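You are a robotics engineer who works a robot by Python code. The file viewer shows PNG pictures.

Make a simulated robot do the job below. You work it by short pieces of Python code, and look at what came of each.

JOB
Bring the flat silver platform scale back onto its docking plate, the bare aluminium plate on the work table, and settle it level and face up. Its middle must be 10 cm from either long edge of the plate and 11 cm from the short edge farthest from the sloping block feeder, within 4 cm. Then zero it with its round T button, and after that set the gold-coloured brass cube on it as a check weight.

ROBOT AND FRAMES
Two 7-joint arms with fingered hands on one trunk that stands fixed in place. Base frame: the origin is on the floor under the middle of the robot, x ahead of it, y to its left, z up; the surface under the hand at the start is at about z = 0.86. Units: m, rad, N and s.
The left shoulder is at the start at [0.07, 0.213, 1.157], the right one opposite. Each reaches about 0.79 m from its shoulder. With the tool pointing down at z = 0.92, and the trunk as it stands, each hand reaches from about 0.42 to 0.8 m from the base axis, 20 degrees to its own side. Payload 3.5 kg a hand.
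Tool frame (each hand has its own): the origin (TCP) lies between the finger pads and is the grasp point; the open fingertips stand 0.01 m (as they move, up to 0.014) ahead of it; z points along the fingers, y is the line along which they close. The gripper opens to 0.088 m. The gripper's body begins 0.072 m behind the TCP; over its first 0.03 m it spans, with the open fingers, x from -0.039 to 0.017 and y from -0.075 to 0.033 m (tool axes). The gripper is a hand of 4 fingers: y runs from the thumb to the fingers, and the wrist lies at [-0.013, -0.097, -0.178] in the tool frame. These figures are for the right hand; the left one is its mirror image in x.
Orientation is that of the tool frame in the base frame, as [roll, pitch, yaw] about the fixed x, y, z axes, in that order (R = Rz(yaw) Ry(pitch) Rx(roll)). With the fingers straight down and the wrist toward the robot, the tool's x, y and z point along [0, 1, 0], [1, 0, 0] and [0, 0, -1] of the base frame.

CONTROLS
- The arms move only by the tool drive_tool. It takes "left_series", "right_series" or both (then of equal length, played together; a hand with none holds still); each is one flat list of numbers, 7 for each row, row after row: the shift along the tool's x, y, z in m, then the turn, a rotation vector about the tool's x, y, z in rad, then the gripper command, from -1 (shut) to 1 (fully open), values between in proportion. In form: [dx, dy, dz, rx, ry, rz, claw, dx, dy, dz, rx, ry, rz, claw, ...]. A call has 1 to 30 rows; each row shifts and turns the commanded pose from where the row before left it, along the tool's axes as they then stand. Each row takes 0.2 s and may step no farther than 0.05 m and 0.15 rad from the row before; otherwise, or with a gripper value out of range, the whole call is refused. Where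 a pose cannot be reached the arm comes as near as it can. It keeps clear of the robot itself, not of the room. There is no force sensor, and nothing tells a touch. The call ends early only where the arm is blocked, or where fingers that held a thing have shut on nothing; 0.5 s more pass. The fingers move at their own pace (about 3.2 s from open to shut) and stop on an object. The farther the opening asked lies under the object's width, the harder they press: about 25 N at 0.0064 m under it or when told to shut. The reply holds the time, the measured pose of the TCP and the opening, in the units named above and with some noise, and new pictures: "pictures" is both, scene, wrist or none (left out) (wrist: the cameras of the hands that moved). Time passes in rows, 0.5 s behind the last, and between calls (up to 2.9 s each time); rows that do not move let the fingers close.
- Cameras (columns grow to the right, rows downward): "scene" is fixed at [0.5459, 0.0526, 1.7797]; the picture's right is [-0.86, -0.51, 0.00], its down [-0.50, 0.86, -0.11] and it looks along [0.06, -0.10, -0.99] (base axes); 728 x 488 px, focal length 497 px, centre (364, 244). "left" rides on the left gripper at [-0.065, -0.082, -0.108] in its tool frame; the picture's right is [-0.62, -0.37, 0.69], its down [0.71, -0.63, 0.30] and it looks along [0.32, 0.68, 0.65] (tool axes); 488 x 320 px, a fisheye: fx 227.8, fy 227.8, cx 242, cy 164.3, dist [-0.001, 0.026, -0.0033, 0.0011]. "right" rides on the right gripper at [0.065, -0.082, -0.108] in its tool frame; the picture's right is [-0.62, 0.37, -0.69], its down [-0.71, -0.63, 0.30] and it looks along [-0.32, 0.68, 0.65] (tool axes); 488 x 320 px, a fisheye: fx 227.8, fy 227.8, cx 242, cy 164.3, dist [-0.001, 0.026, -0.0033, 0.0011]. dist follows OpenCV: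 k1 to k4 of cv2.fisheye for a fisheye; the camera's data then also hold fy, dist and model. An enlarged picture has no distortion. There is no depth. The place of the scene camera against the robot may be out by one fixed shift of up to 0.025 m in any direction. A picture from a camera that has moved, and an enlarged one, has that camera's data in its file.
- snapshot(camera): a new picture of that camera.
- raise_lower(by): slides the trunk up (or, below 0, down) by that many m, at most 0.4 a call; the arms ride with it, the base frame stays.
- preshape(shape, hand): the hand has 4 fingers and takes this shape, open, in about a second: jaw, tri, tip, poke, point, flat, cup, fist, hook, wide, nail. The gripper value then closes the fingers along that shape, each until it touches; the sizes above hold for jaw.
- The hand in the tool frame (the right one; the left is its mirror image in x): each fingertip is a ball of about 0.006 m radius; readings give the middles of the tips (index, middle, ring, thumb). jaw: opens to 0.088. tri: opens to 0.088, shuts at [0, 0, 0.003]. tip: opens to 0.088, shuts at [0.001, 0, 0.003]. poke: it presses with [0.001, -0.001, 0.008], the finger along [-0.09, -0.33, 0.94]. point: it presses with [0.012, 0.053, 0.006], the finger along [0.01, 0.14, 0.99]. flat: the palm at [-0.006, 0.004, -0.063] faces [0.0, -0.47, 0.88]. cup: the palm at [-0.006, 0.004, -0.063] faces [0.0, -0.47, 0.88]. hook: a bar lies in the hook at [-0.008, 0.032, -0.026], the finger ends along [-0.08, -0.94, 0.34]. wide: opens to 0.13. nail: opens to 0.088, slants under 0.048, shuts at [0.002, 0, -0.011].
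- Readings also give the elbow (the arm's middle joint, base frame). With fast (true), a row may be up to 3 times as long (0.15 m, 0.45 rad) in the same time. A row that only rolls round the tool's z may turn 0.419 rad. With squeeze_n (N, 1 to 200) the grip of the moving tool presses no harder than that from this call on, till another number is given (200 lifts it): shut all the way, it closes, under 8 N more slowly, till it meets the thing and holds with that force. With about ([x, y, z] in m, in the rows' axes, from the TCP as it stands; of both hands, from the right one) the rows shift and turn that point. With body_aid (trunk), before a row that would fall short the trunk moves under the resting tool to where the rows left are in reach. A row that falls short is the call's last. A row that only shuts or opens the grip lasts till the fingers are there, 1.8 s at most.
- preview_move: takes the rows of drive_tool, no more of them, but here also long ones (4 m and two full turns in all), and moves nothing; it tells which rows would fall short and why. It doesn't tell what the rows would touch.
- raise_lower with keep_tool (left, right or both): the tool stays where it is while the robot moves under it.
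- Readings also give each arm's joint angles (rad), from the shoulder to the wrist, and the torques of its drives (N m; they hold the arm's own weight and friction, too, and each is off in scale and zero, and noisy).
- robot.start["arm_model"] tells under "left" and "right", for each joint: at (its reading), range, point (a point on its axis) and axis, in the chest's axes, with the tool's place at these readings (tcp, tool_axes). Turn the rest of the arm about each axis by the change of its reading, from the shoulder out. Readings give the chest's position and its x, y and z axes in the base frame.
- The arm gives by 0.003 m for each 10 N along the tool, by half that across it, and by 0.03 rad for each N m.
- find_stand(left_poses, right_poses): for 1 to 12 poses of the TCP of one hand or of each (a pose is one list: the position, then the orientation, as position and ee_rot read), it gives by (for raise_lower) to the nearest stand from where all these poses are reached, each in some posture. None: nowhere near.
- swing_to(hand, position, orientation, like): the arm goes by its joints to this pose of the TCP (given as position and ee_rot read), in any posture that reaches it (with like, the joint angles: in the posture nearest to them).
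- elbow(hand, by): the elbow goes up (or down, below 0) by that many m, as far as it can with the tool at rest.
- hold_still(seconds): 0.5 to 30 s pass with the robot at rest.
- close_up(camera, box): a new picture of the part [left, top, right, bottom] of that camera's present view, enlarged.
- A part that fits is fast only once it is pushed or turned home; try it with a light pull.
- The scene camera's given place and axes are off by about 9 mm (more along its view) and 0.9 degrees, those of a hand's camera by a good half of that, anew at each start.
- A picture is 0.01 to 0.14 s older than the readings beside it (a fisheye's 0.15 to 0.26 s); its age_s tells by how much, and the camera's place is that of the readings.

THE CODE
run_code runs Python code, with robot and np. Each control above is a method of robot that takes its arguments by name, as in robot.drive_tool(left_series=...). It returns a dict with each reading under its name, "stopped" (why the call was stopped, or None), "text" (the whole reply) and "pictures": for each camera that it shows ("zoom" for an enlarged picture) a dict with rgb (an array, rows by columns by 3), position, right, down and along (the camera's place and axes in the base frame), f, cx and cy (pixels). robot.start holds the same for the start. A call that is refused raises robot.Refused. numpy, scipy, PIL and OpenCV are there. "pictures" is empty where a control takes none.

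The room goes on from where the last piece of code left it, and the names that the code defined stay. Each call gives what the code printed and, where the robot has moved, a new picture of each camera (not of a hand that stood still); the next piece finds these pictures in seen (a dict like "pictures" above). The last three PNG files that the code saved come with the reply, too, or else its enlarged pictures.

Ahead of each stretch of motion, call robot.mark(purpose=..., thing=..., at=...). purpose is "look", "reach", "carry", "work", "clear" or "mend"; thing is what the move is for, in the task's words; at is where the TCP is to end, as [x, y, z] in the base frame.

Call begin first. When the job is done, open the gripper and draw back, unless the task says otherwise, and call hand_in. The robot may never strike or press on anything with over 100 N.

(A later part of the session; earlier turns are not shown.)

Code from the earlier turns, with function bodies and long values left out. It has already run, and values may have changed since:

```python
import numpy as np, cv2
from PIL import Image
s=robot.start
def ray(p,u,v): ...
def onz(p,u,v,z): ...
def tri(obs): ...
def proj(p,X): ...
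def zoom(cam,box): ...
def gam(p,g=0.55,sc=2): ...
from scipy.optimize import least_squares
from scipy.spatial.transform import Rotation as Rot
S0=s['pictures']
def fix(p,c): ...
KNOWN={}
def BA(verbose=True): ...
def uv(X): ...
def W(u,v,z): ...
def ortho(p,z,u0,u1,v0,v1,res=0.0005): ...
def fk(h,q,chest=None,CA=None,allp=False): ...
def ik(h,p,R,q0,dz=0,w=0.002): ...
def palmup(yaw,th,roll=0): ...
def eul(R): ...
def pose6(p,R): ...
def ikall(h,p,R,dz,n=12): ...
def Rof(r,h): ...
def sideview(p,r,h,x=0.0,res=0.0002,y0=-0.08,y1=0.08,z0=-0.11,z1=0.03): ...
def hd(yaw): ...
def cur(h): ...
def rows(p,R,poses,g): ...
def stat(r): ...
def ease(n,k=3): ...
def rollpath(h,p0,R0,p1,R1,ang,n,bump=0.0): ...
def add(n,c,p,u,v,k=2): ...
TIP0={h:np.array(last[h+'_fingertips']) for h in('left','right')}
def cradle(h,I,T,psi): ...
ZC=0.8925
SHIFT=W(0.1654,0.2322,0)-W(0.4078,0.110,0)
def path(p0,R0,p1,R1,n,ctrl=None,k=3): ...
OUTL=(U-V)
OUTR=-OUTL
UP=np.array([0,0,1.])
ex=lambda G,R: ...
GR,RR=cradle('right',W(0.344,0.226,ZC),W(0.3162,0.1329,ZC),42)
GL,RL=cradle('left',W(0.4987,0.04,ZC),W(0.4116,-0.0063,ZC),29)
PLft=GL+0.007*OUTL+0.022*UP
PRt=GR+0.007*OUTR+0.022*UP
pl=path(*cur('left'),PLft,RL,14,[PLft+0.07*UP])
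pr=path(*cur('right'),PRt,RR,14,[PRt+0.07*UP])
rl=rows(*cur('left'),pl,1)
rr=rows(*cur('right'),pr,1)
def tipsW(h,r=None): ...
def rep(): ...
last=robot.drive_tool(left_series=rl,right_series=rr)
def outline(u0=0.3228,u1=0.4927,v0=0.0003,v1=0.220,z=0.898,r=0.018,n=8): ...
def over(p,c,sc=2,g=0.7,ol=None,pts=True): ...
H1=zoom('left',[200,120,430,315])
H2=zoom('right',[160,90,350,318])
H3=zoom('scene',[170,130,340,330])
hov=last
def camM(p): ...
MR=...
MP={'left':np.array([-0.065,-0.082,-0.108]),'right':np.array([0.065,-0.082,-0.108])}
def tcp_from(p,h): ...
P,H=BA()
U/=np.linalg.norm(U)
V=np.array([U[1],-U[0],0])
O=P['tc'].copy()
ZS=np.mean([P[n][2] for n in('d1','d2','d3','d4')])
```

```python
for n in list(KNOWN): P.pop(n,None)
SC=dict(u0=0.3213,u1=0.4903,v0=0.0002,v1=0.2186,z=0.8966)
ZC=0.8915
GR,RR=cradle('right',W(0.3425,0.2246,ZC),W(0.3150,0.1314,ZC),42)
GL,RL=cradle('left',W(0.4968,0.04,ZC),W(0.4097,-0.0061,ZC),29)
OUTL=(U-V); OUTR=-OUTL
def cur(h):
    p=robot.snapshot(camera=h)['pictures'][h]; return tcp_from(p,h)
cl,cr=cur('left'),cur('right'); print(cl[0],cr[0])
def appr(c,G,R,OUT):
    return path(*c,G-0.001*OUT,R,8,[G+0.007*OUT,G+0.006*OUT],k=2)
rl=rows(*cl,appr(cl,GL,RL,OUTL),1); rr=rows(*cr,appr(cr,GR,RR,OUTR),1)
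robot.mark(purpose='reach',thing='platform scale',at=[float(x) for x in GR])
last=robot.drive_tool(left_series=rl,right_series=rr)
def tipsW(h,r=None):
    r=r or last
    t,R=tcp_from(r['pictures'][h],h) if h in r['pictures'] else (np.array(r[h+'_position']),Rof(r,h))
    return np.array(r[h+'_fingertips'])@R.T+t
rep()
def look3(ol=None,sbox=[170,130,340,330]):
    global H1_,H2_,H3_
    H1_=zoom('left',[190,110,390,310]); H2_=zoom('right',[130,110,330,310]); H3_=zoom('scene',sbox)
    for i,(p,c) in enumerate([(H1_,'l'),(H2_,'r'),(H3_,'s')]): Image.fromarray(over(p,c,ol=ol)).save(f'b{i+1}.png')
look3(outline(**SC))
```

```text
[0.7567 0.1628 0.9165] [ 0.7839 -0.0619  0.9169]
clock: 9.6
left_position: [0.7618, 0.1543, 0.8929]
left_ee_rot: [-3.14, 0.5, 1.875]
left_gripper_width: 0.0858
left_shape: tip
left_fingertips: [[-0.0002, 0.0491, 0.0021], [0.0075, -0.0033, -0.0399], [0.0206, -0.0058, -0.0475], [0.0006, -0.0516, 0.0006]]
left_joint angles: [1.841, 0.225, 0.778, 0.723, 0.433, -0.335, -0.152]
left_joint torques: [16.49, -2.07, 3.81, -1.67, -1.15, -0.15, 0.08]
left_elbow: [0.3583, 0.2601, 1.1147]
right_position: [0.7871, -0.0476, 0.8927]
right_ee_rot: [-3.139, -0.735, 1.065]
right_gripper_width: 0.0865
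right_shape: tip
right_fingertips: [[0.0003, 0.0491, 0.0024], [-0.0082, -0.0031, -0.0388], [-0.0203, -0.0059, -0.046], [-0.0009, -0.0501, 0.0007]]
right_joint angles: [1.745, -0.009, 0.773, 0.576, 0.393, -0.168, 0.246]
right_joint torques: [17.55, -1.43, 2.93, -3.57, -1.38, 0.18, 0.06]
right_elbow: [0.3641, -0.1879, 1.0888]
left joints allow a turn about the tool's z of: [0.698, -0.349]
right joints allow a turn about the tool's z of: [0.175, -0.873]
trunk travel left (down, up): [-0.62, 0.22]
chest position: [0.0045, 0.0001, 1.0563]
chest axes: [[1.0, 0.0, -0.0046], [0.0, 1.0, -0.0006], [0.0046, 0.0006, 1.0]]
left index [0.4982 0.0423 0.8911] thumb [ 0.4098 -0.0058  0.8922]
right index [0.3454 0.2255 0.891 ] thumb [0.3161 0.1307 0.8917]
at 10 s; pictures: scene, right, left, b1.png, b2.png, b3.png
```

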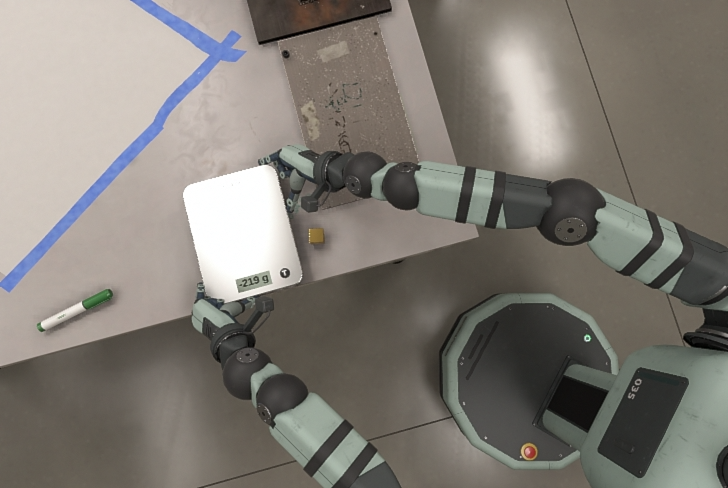

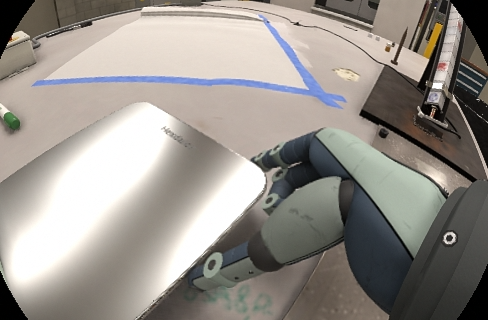

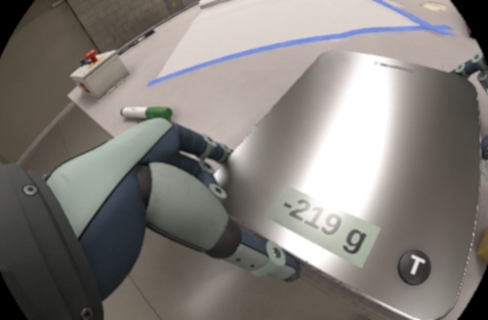

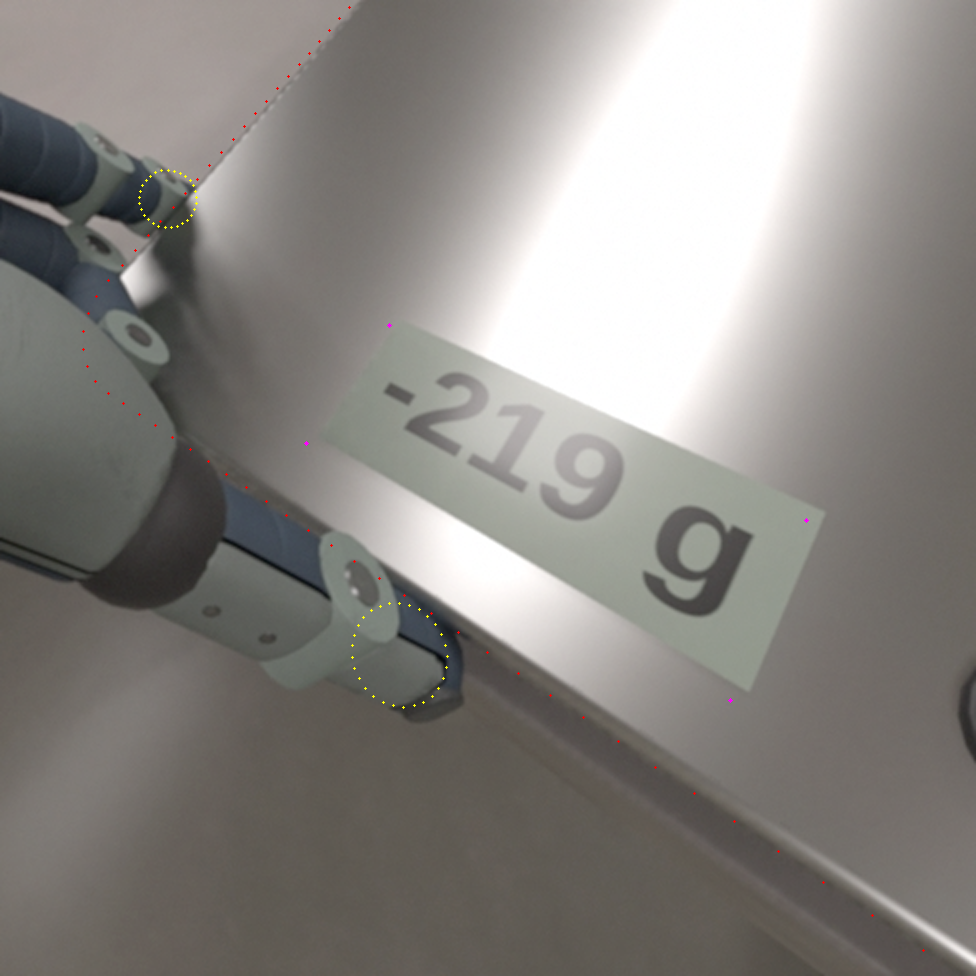

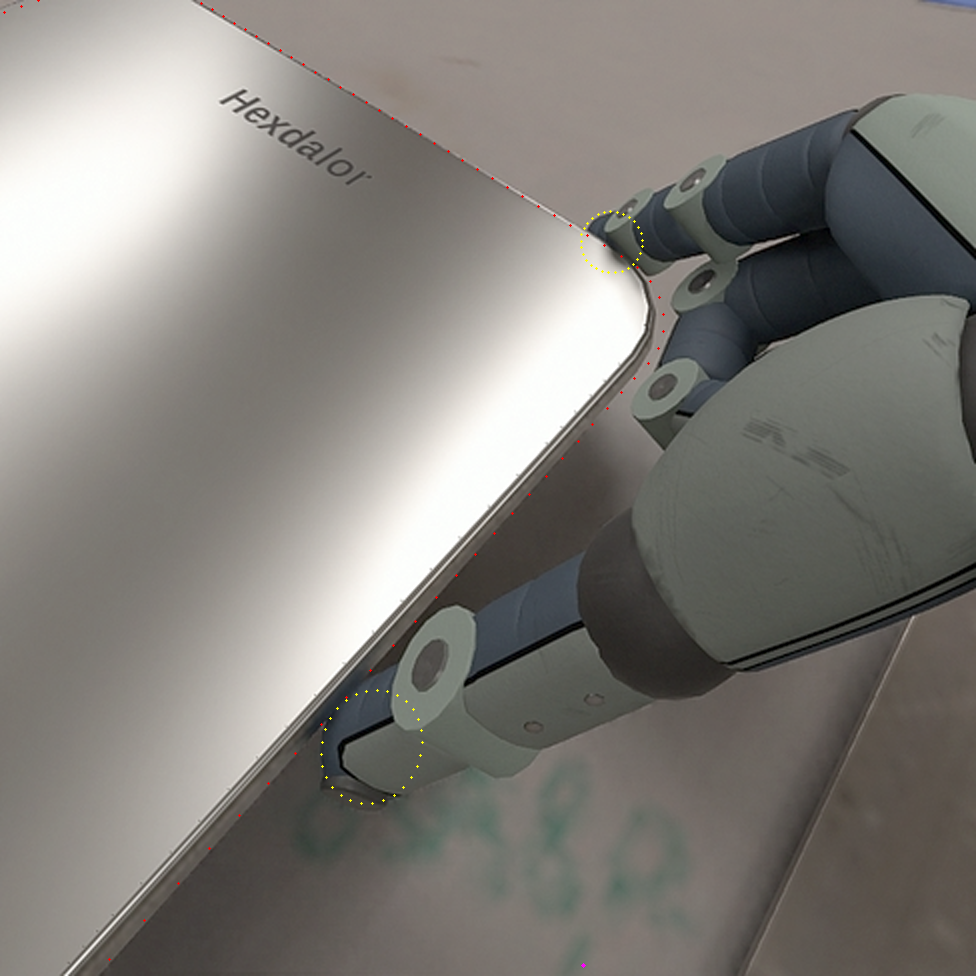

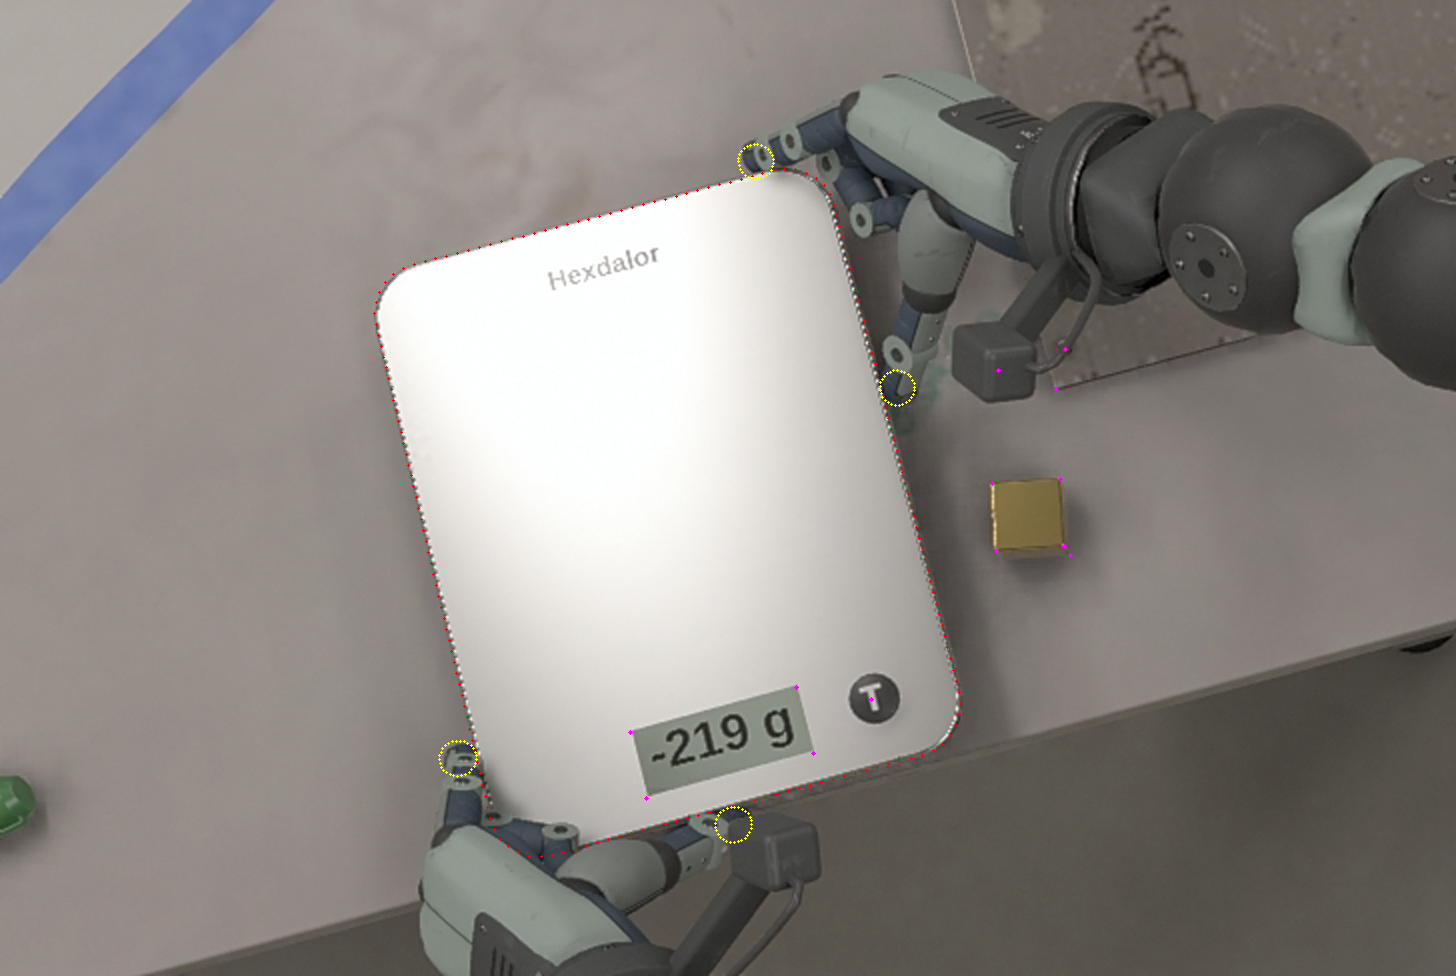

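```python
def rel(h,deltas,g,R=None):
    R=Rof(last,h) if R is None else R
    gs=np.broadcast_to(g,(len(deltas),))
    return [float(x) for d,gg in zip(deltas,gs) for x in list(R.T@d)+[0,0,0,gg]]
def jac(h,q):
    p0,R0=fk(h,q); J=np.zeros((6,7))
    for i in range(7):
        d=np.array(q,float); d[i]+=1e-5; p,R=fk(h,d)
        J[:3,i]=(p-p0)/1e-5; J[3:,i]=Rot.from_matrix(R@R0.T).as_rotvec()/1e-5
    return J
def force(h,ref):
    J=jac(h,last[h+'_joint angles'])[:3]; dt=np.array(last[h+'_joint torques'])-ref[h+'_joint torques']
    w=1/np.array([.5,.4,.25,.25,.08,.08,.05]); return np.linalg.lstsq(J.T*w[:,None],dt*w,rcond=None)[0]
def defl():
    for h in('left','right'):
        d=(np.array(last[h+'_fingertips'])-TIP0[h])[[0,3]]@Rof(last,h).T
        print(h,'defl uvz mm',(np.stack([d@U,d@V,d[:,2]],1)*1000).round(1).tolist(),'F',force(h,hov).round(1))
defl()
robot.mark(purpose='reach',thing='platform scale',at=[float(x) for x in GR-0.004*OUTR])
last=robot.drive_tool(left_series=rel('left',[-0.001*OUTL]*3,1,RL),right_series=rel('right',[-0.001*OUTR]*3,1,RR))
rep(); defl(); look3(outline(**SC))
```

```text
left defl uvz mm [[0.5, 0.5, 0.1], [-0.9, -1.3, 0.2]] F [-0.9 -2.   0.1]
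right defl uvz mm [[1.4, 1.2, -0.3], [-0.7, -0.3, -0.8]] F [ 1.8  2.8 -1. ]
clock: 10.7
left_position: [0.7625, 0.1529, 0.8919]
left_ee_rot: [3.141, 0.498, 1.878]
left_gripper_width: 0.0858
left_shape: tip
left_fingertips: [[-0.0002, 0.0491, 0.0021], [0.0075, -0.0033, -0.0399], [0.0206, -0.0058, -0.0475], [0.0006, -0.0516, 0.0006]]
left_joint angles: [1.841, 0.222, 0.777, 0.724, 0.435, -0.33, -0.148]
left_joint torques: [16.28, -3.95, 5.06, -0.84, -1.69, -0.21, 0.17]
left_elbow: [0.3564, 0.258, 1.1148]
right_position: [0.789, -0.0461, 0.8934]
right_ee_rot: [-3.141, -0.732, 1.067]
right_gripper_width: 0.0824
right_shape: tip
right_fingertips: [[0.0007, 0.0503, 0.0008], [-0.0082, -0.0031, -0.0388], [-0.0203, -0.0059, -0.046], [-0.0016, -0.0494, 0.001]]
right_joint angles: [1.742, -0.019, 0.771, 0.564, 0.394, -0.169, 0.248]
right_joint torques: [17.87, -3.48, 3.6, -3.43, -1.81, -0.02, 0.08]
right_elbow: [0.364, -0.1847, 1.0859]
left joints allow a turn about the tool's z of: [0.698, -0.349]
right joints allow a turn about the tool's z of: [0.175, -0.873]
trunk travel left (down, up): [-0.62, 0.22]
chest position: [0.0044, 0.0, 1.0562]
chest axes: [[1.0, 0.0, -0.0044], [0.0, 1.0, -0.0005], [0.0044, 0.0005, 1.0]]
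left index [0.4978 0.0436 0.8902] thumb [ 0.4092 -0.0042  0.8911]
right index [0.3474 0.2271 0.8933] thumb [0.3183 0.1317 0.8916]
left defl uvz mm [[0.5, 0.5, 0.1], [-0.9, -1.2, 0.2]] F [ 1.3 -5.  -1. ]
right defl uvz mm [[1.0, 2.5, 1.2], [-0.8, 0.4, -1.5]] F [ 1.4  4.7 -0.4]
at 11 s; pictures: scene, right, b1.png, b2.png, b3.png
```

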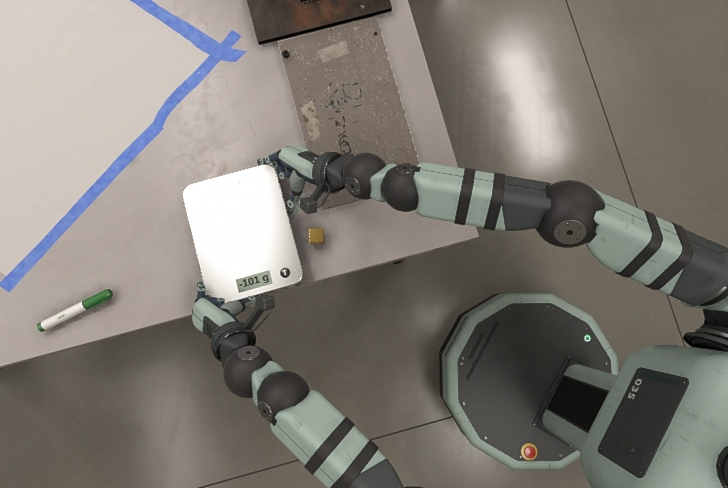

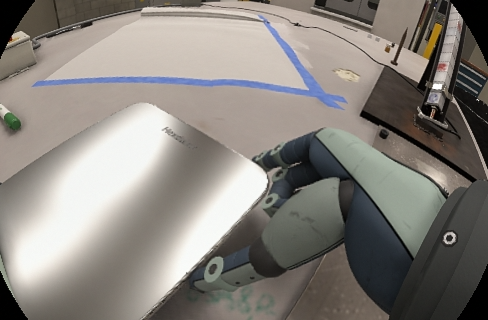

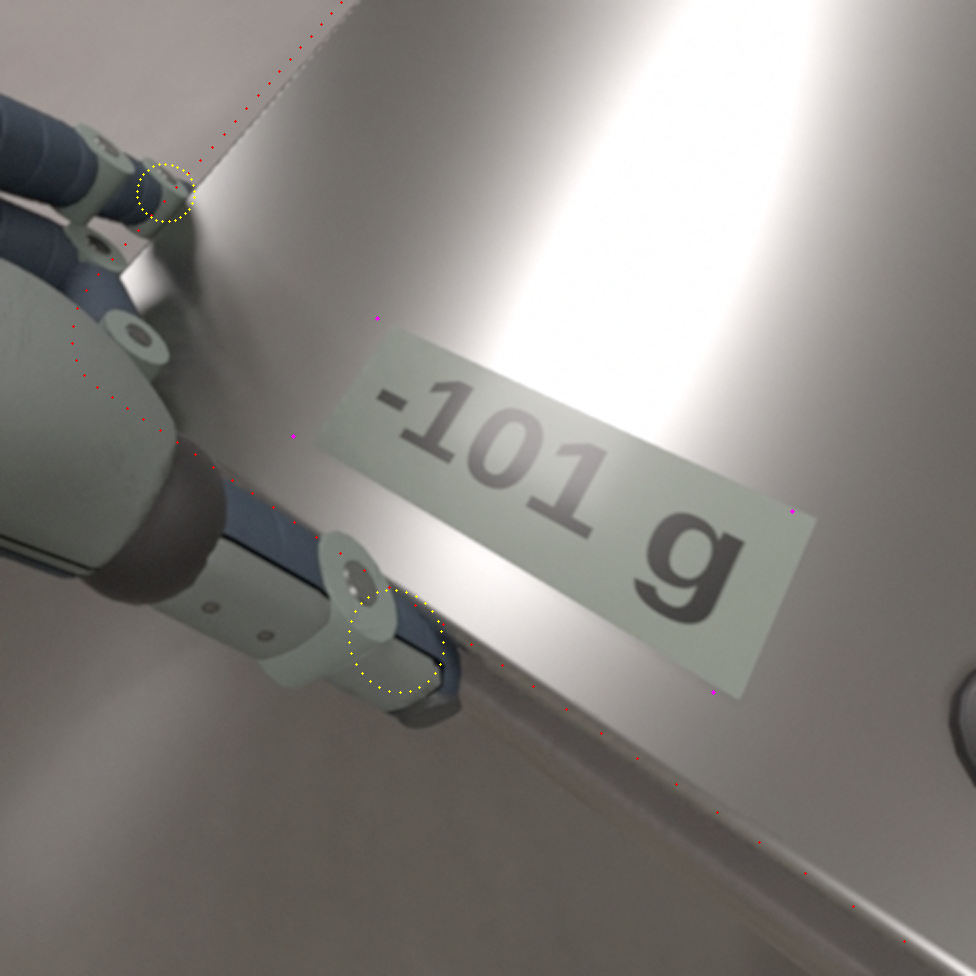

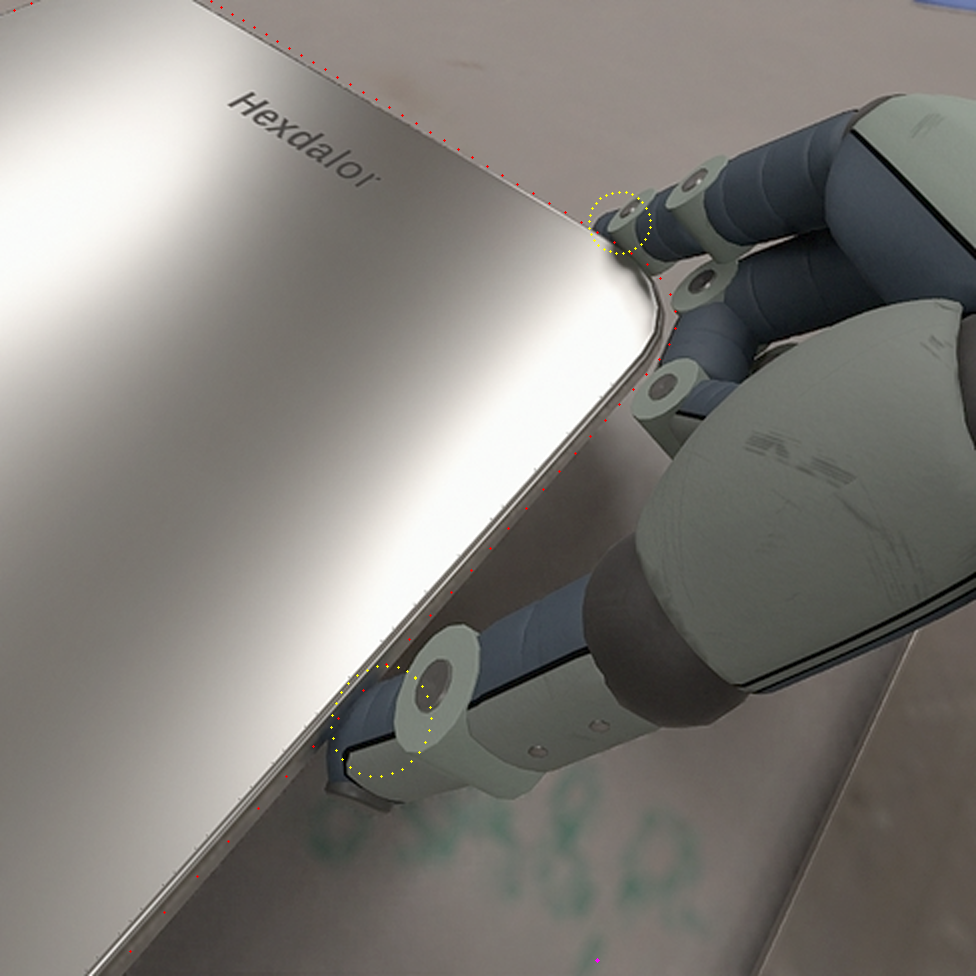

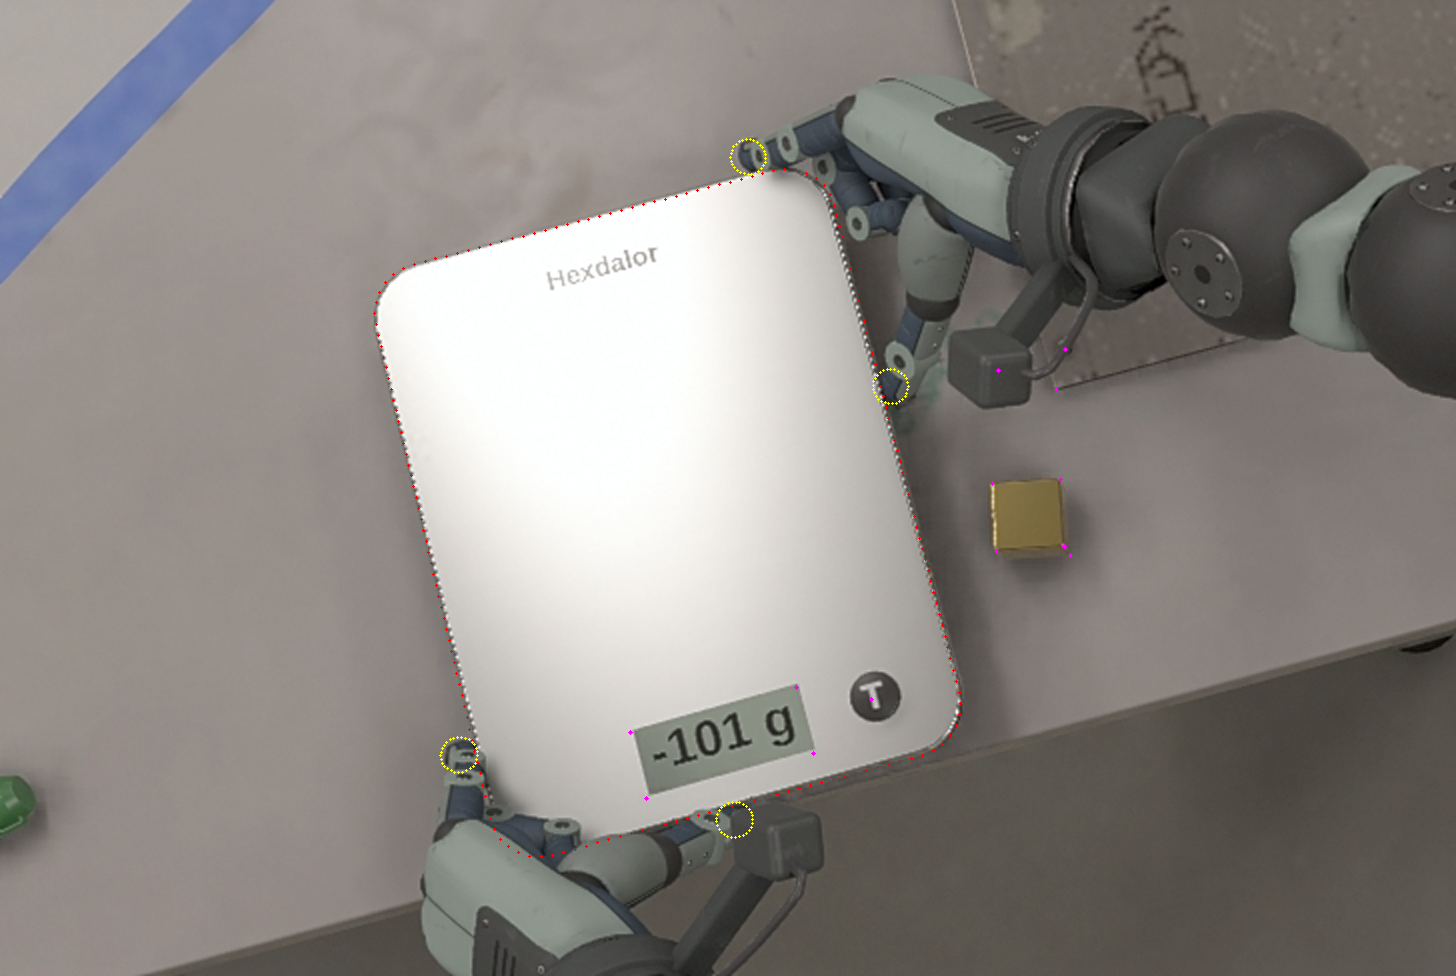

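```python
robot.mark(purpose='carry',thing='platform scale',at=[float(x) for x in GR+SHIFT-0.02*UP])
dl=[-0.0013*OUTL]*3+[0.002*UP,0.003*UP,0.004*UP,0.003*UP]
dr=[-0.0013*OUTR]*3+[0.002*UP,0.003*UP,0.004*UP,0.003*UP]
last=robot.drive_tool(left_series=rel('left',dl,1,RL),right_series=rel('right',dr,1,RR))
rep(); defl(); look3(outline(**{**SC,'z':SC['z']+0.01}))
```

```text
clock: 12.6
left_position: [0.7606, 0.1477, 0.9052]
left_ee_rot: [-3.141, 0.498, 1.868]
left_gripper_width: 0.08
left_shape: tip
left_fingertips: [[-0.0021, 0.048, 0.0027], [0.0075, -0.0033, -0.0399], [0.0206, -0.0058, -0.0475], [0.0019, -0.0496, 0.0017]]
left_joint angles: [1.864, 0.208, 0.775, 0.721, 0.449, -0.351, -0.145]
left_joint torques: [17.12, -4.06, 5.54, -1.71, -2.19, -0.1, 0.46]
left_elbow: [0.356, 0.2541, 1.1199]
right_position: [0.7905, -0.0426, 0.9059]
right_ee_rot: [3.138, -0.735, 1.07]
right_gripper_width: 0.0881
right_shape: tip
right_fingertips: [[0.0007, 0.0503, 0.0008], [-0.0082, -0.0031, -0.0388], [-0.0203, -0.0059, -0.046], [0.0031, -0.051, 0.0007]]
right_joint angles: [1.759, -0.031, 0.77, 0.548, 0.41, -0.19, 0.251]
right_joint torques: [17.42, -5.66, 4.11, -2.29, -2.15, -0.49, 0.22]
right_elbow: [0.3602, -0.1844, 1.0913]
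left joints allow a turn about the tool's z of: [0.698, -0.349]
right joints allow a turn about the tool's z of: [0.175, -0.873]
trunk travel left (down, up): [-0.62, 0.22]
chest position: [0.0043, -0.0001, 1.0563]
chest axes: [[1.0, 0.0001, -0.0044], [-0.0001, 1.0, -0.0004], [0.0044, 0.0004, 1.0]]
left index [0.4907 0.0476 0.9038] thumb [ 0.4065 -0.0019  0.9028]
right index [0.3509 0.2257 0.9059] thumb [0.3246 0.1279 0.9073]
left defl uvz mm [[-1.4, 1.7, 0.5], [1.1, -0.9, -1.4]] F [ 2.4 -5.9  0.8]
right defl uvz mm [[1.0, 2.5, 1.2], [1.9, -2.0, 1.9]] F [ 0.6  7.2 -1.2]
at 13 s; pictures: scene, right, left, b1.png, b2.png, b3.png
```

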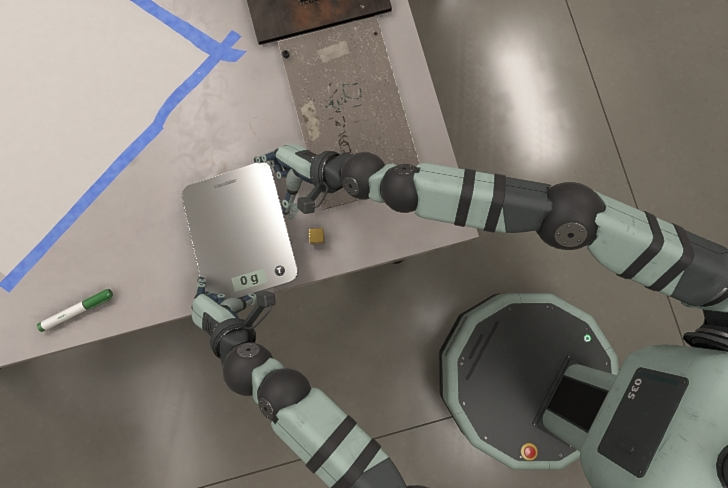

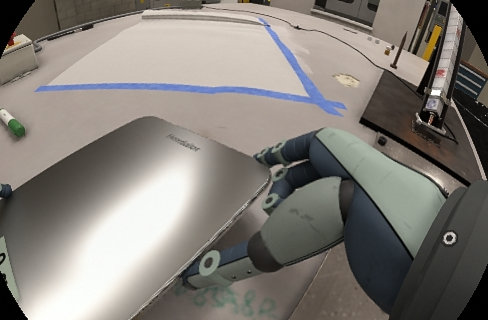

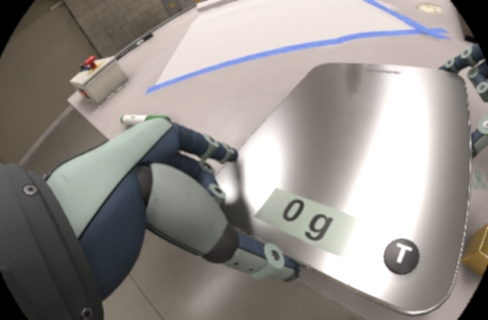

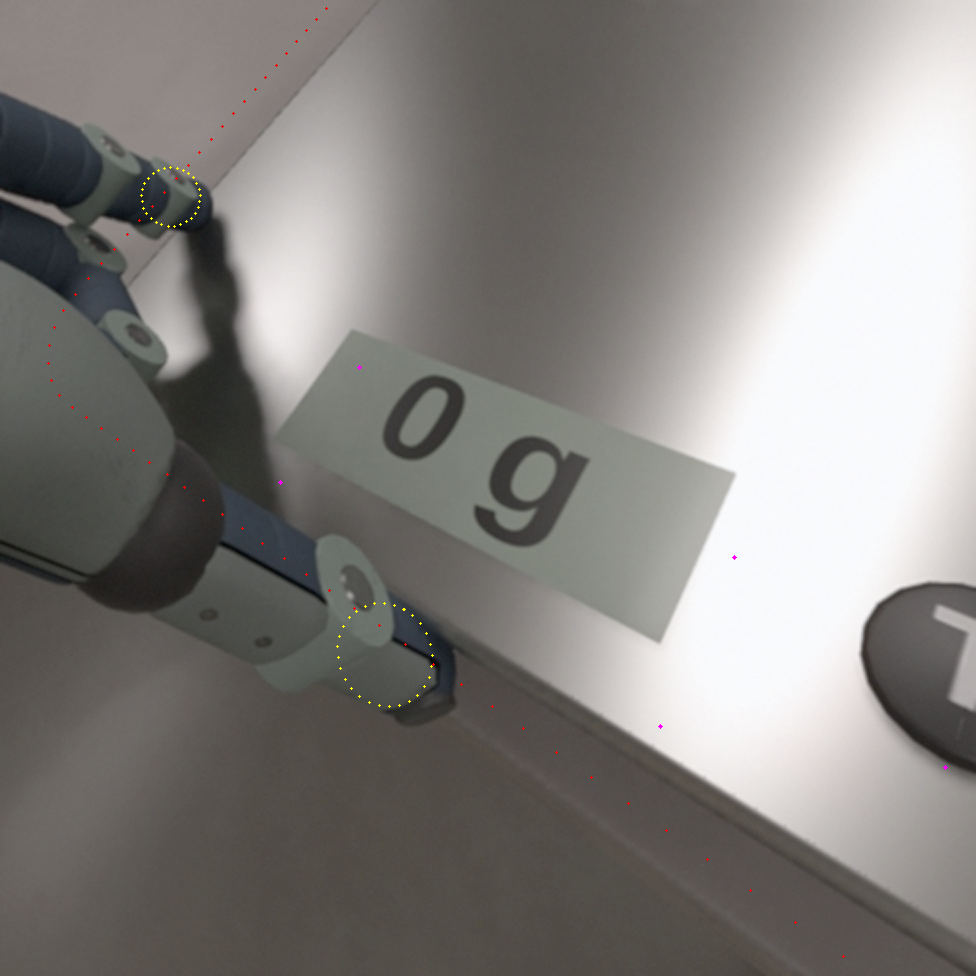

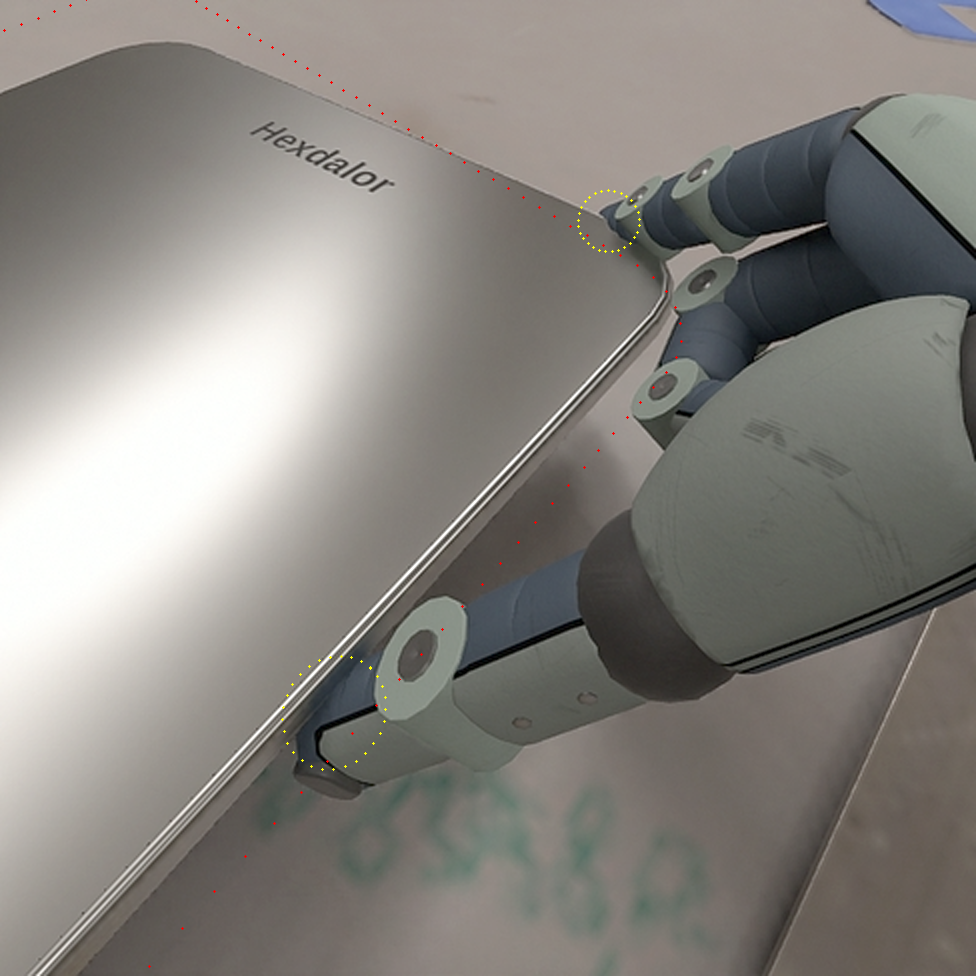

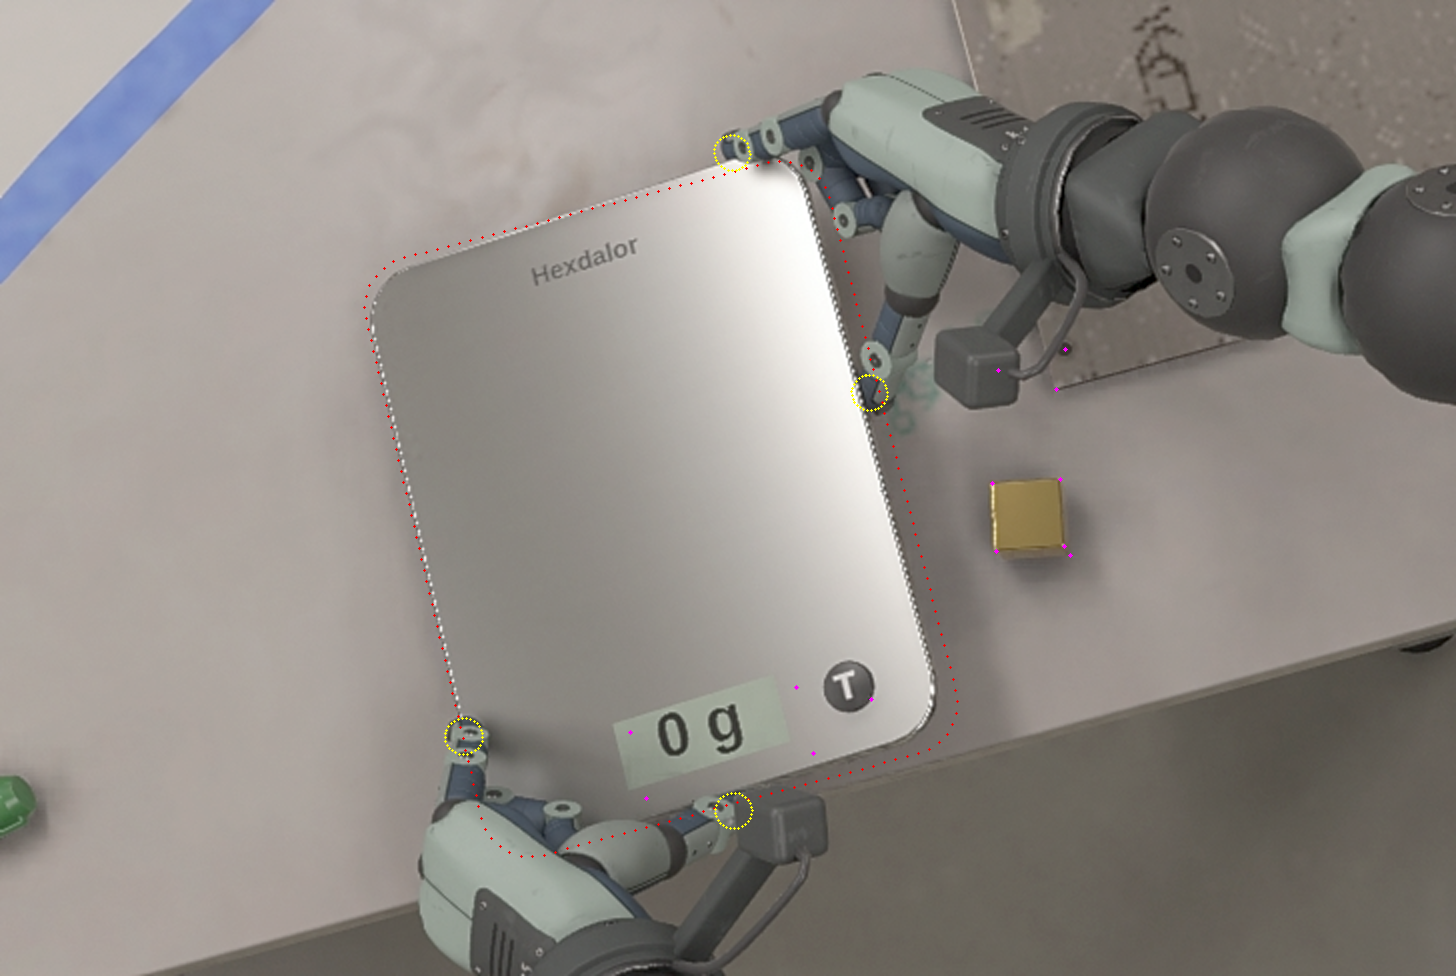

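```python
def forceAt(h,ref,pt,r=None):
    r=r or last
    q=r[h+'_joint angles']; J=jac(h,q); p,R=fk(h,q); a=R@pt
    Jp=J[:3]+np.cross(J[3:].T,a).T; dt=np.array(r[h+'_joint torques'])-ref[h+'_joint torques']
    w=1/np.array([.6,.5,.3,.3,.08,.08,.05]); F=np.linalg.lstsq(Jp.T*w[:,None],dt*w,rcond=None)[0]
    return np.array([F@U,F@V,F[2]]).round(2),(Jp.T@F-dt).round(2)
print('LT',forceAt('left',hov,TIP0['left'][3])); print('RI',forceAt('right',hov,TIP0['right'][0]))
# pose of the scale from display corners, T and the name, in two cameras
C0=W((SC['u0']+SC['u1'])/2,(SC['v0']+SC['v1'])/2,SC['z'])
P['H']=onz(fix(H3,'s'),551/2,291/2,SC['z']); P['r']=onz(fix(H3,'s'),660/2,250/2,SC['z'])
def fitpose(obs,x0=np.zeros(6)):
    def f(x):
        R=Rot.from_rotvec(x[3:]).as_matrix(); r=[]
        for n,c,p,u,v in obs: r+=list(proj(fix(p,c),R@(P[n]-C0)+C0+x[:3])[0]-[u/2,v/2])
        return r
    so=least_squares(f,x0,x_scale=0.01); x=so.x
    print('centre',uv(C0+x[:3]),'rot about U,V,Z deg',np.degrees([x[3:]@U,x[3:]@V,x[5]]),'rms',np.sqrt(np.mean(so.fun**2))); return x
x=fitpose([('d1','l',H1_,352,329),('d2','l',H1_,736,473),('d3','l',H1_,661,643),('d4','l',H1_,274,438),('T','s',H3_,847,685),('d1','s',H3_,612,723),('d2','s',H3_,774,676),('d4','s',H3_,629,789),('H','s',H3_,535,286),('r','s',H3_,637,240),('H','r',H2_,251,140),('r','r',H2_,395,184)])
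Rs=Rot.from_rotvec(x[3:]).as_matrix(); ol=(outline(**SC)-C0)@Rs.T+C0+x[:3]
for a in(W(SC['u1'],0.045,SC['z']),W(0.41,0,SC['z']),W(0.345,SC['v1'],SC['z']),W(SC['u0'],0.13,SC['z'])): print(uv(Rs@(a-C0)+C0+x[:3]))
K1=zoom('left',[425,30,488,165]); K2=zoom('right',[0,160,60,220])
Image.fromarray(gam(K1,0.7,2)).save('b1.png');Image.fromarray(gam(K2,0.7,1)).save('b2.png');Image.fromarray(over(H2_,'r',ol=ol)).save('b3.png')
```

```text
LT (array([-3.44,  5.98,  1.2 ]), array([ 0.33, -0.81,  0.22, -0.1 ,  0.06,  0.03, -0.02]))
RI (array([ 5.05, -3.75, -1.09]), array([-0.61,  1.06,  0.41, -0.25, -0.01, -0.03, -0.24]))
centre [0.4094 0.1136 0.904 ] rot about U,V,Z deg [ 2.1319 -9.193   0.8034] rms 1.1900317271974474
[0.4921 0.0478 0.893 ]
[0.4123 0.0042 0.9075]
[0.3506 0.2237 0.9095]
[0.3262 0.1356 0.9167]
at 13 s; pictures: b1.png, b2.png, b3.png
```

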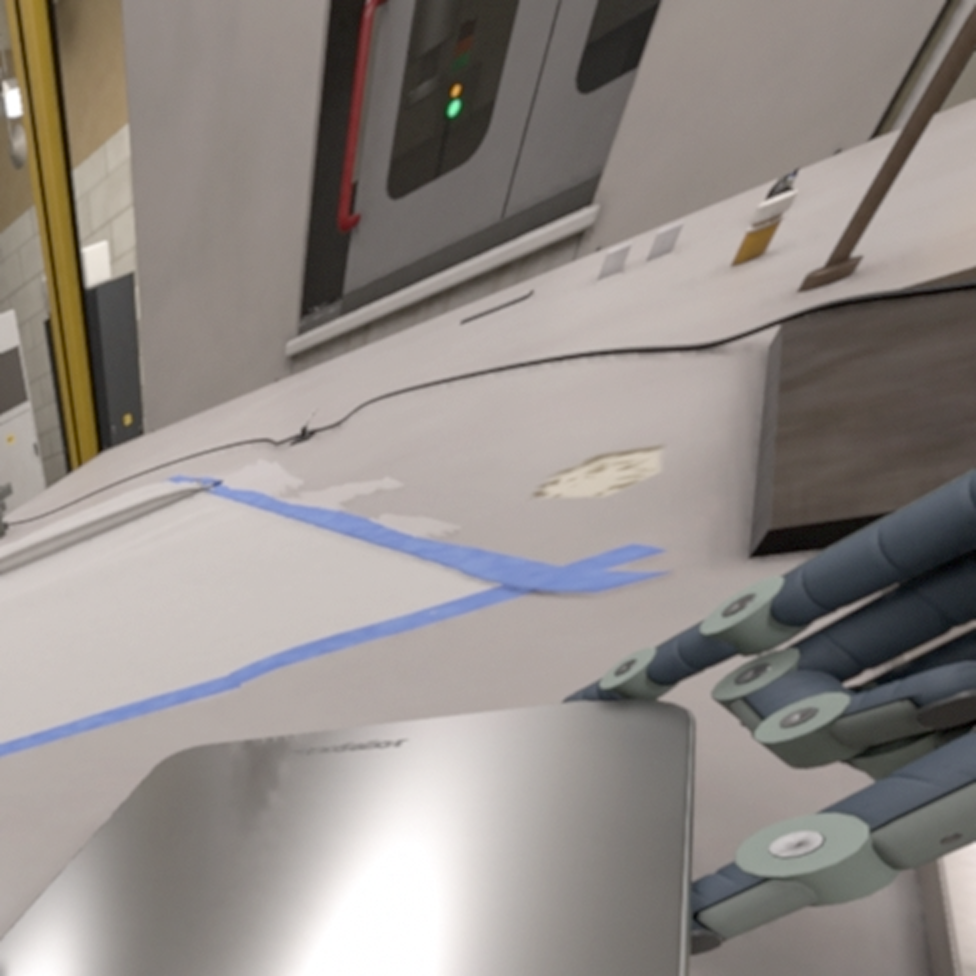

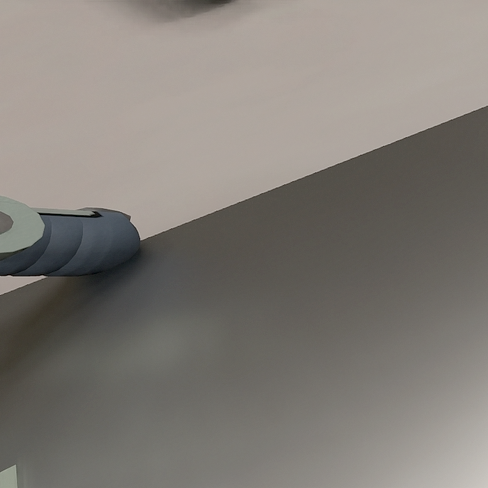

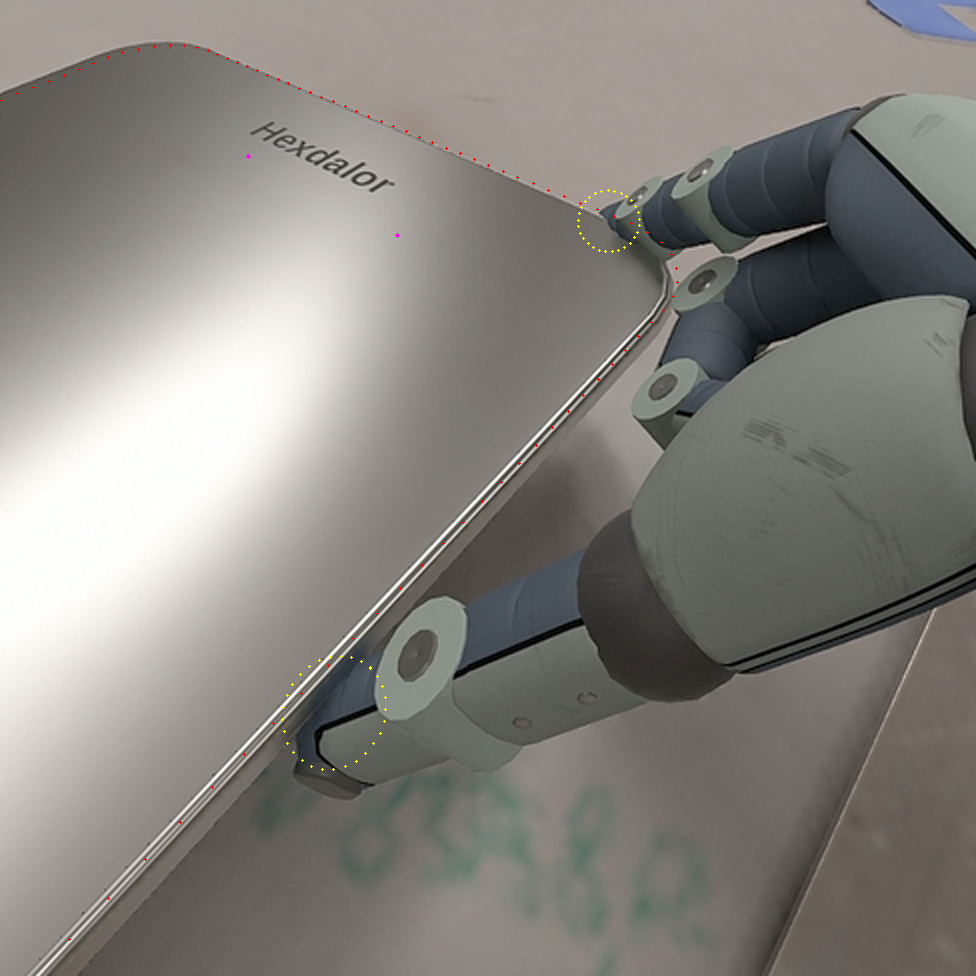

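```python
cl=(np.array(last['left_position']),RL)
th=cl[0]+RL@TIP0['left'][3]
def Rz(d): return Rot.from_euler('z',d,degrees=True).as_matrix()
seq=[(4,0.002,0.0,0),(8,0.004,-0.001,-0.001),(8,0.0045,-0.002,-0.005),(8,0.005,-0.003,-0.009),(8,0.005,-0.004,-0.0125),(8,0.006,-0.007,-0.0135),(8,0.007,-0.011,-0.0145)]
pl=[]
for a,du,dv,dz in seq:
    R=Rz(a)@RL; pl.append((th+du*U+dv*V+dz*UP-R@TIP0['left'][3],R))
cr=(np.array(last['right_position']),RR)
pr=[(cr[0]+du*U+dv*V+dz*UP,RR) for du,dv,dz in[(-.001,0,0),(-.002,0,-.001),(-.004,0,-.005),(-.006,.001,-.009),(-.008,.003,-.0125),(-.010,.007,-.0135),(-.012,.011,-.0145)]]
robot.mark(purpose='mend',thing='platform scale',at=[float(x) for x in pl[-1][0]])
last=robot.drive_tool(left_series=rows(*cl,pl,1),right_series=rows(*cr,pr,1))
RLc=pl[-1][1]
rep(); defl(); look3(outline(**SC))
```

```text
clock: 14.9
left_position: [0.7549, 0.1646, 0.8898]
left_ee_rot: [3.139, 0.501, 2.01]
left_gripper_width: 0.0807
left_shape: tip
left_fingertips: [[-0.0007, 0.0497, 0.0021], [0.0075, -0.0033, -0.0399], [0.0206, -0.0058, -0.0475], [-0.0012, -0.0463, 0.0012]]
left_joint angles: [1.885, 0.253, 0.789, 0.853, 0.513, -0.18, -0.042]
left_joint torques: [14.94, -1.73, 3.53, -1.56, -0.53, -0.15, 0.07]
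left_elbow: [0.3518, 0.2689, 1.127]
right_position: [0.786, -0.0535, 0.8899]
right_ee_rot: [-3.136, -0.734, 1.066]
right_gripper_width: 0.0792
right_shape: tip
right_fingertips: [[0.0011, 0.043, 0.0042], [-0.0082, -0.0031, -0.0388], [-0.0203, -0.0059, -0.046], [0.0001, -0.0502, 0.0005]]
right_joint angles: [1.754, 0.017, 0.773, 0.62, 0.38, -0.148, 0.246]
right_joint torques: [17.65, -0.42, 2.89, -4.51, -0.89, 0.3, 0.0]
right_elbow: [0.3628, -0.1982, 1.0914]
left joints allow a turn about the tool's z of: [1.047, -0.349]
right joints allow a turn about the tool's z of: [0.175, -0.873]
trunk travel left (down, up): [-0.62, 0.22]
chest position: [0.0045, -0.0001, 1.0563]
chest axes: [[1.0, 0.0, -0.0045], [0.0, 1.0, -0.0003], [0.0045, 0.0003, 1.0]]
left index [0.5039 0.0247 0.8884] thumb [ 0.4137 -0.008   0.8892]
right index [0.3406 0.2224 0.8873] thumb [0.3115 0.1338 0.8898]
left defl uvz mm [[1.0, 1.0, 0.3], [3.3, 2.4, 0.5]] F [-1.3 -0.8 -1.7]
right defl uvz mm [[1.5, -5.2, -1.0], [-0.2, -0.6, 0.0]] F [-0.2  0.2  0.2]
at 15 s; pictures: scene, right, left, b1.png, b2.png, b3.png
```

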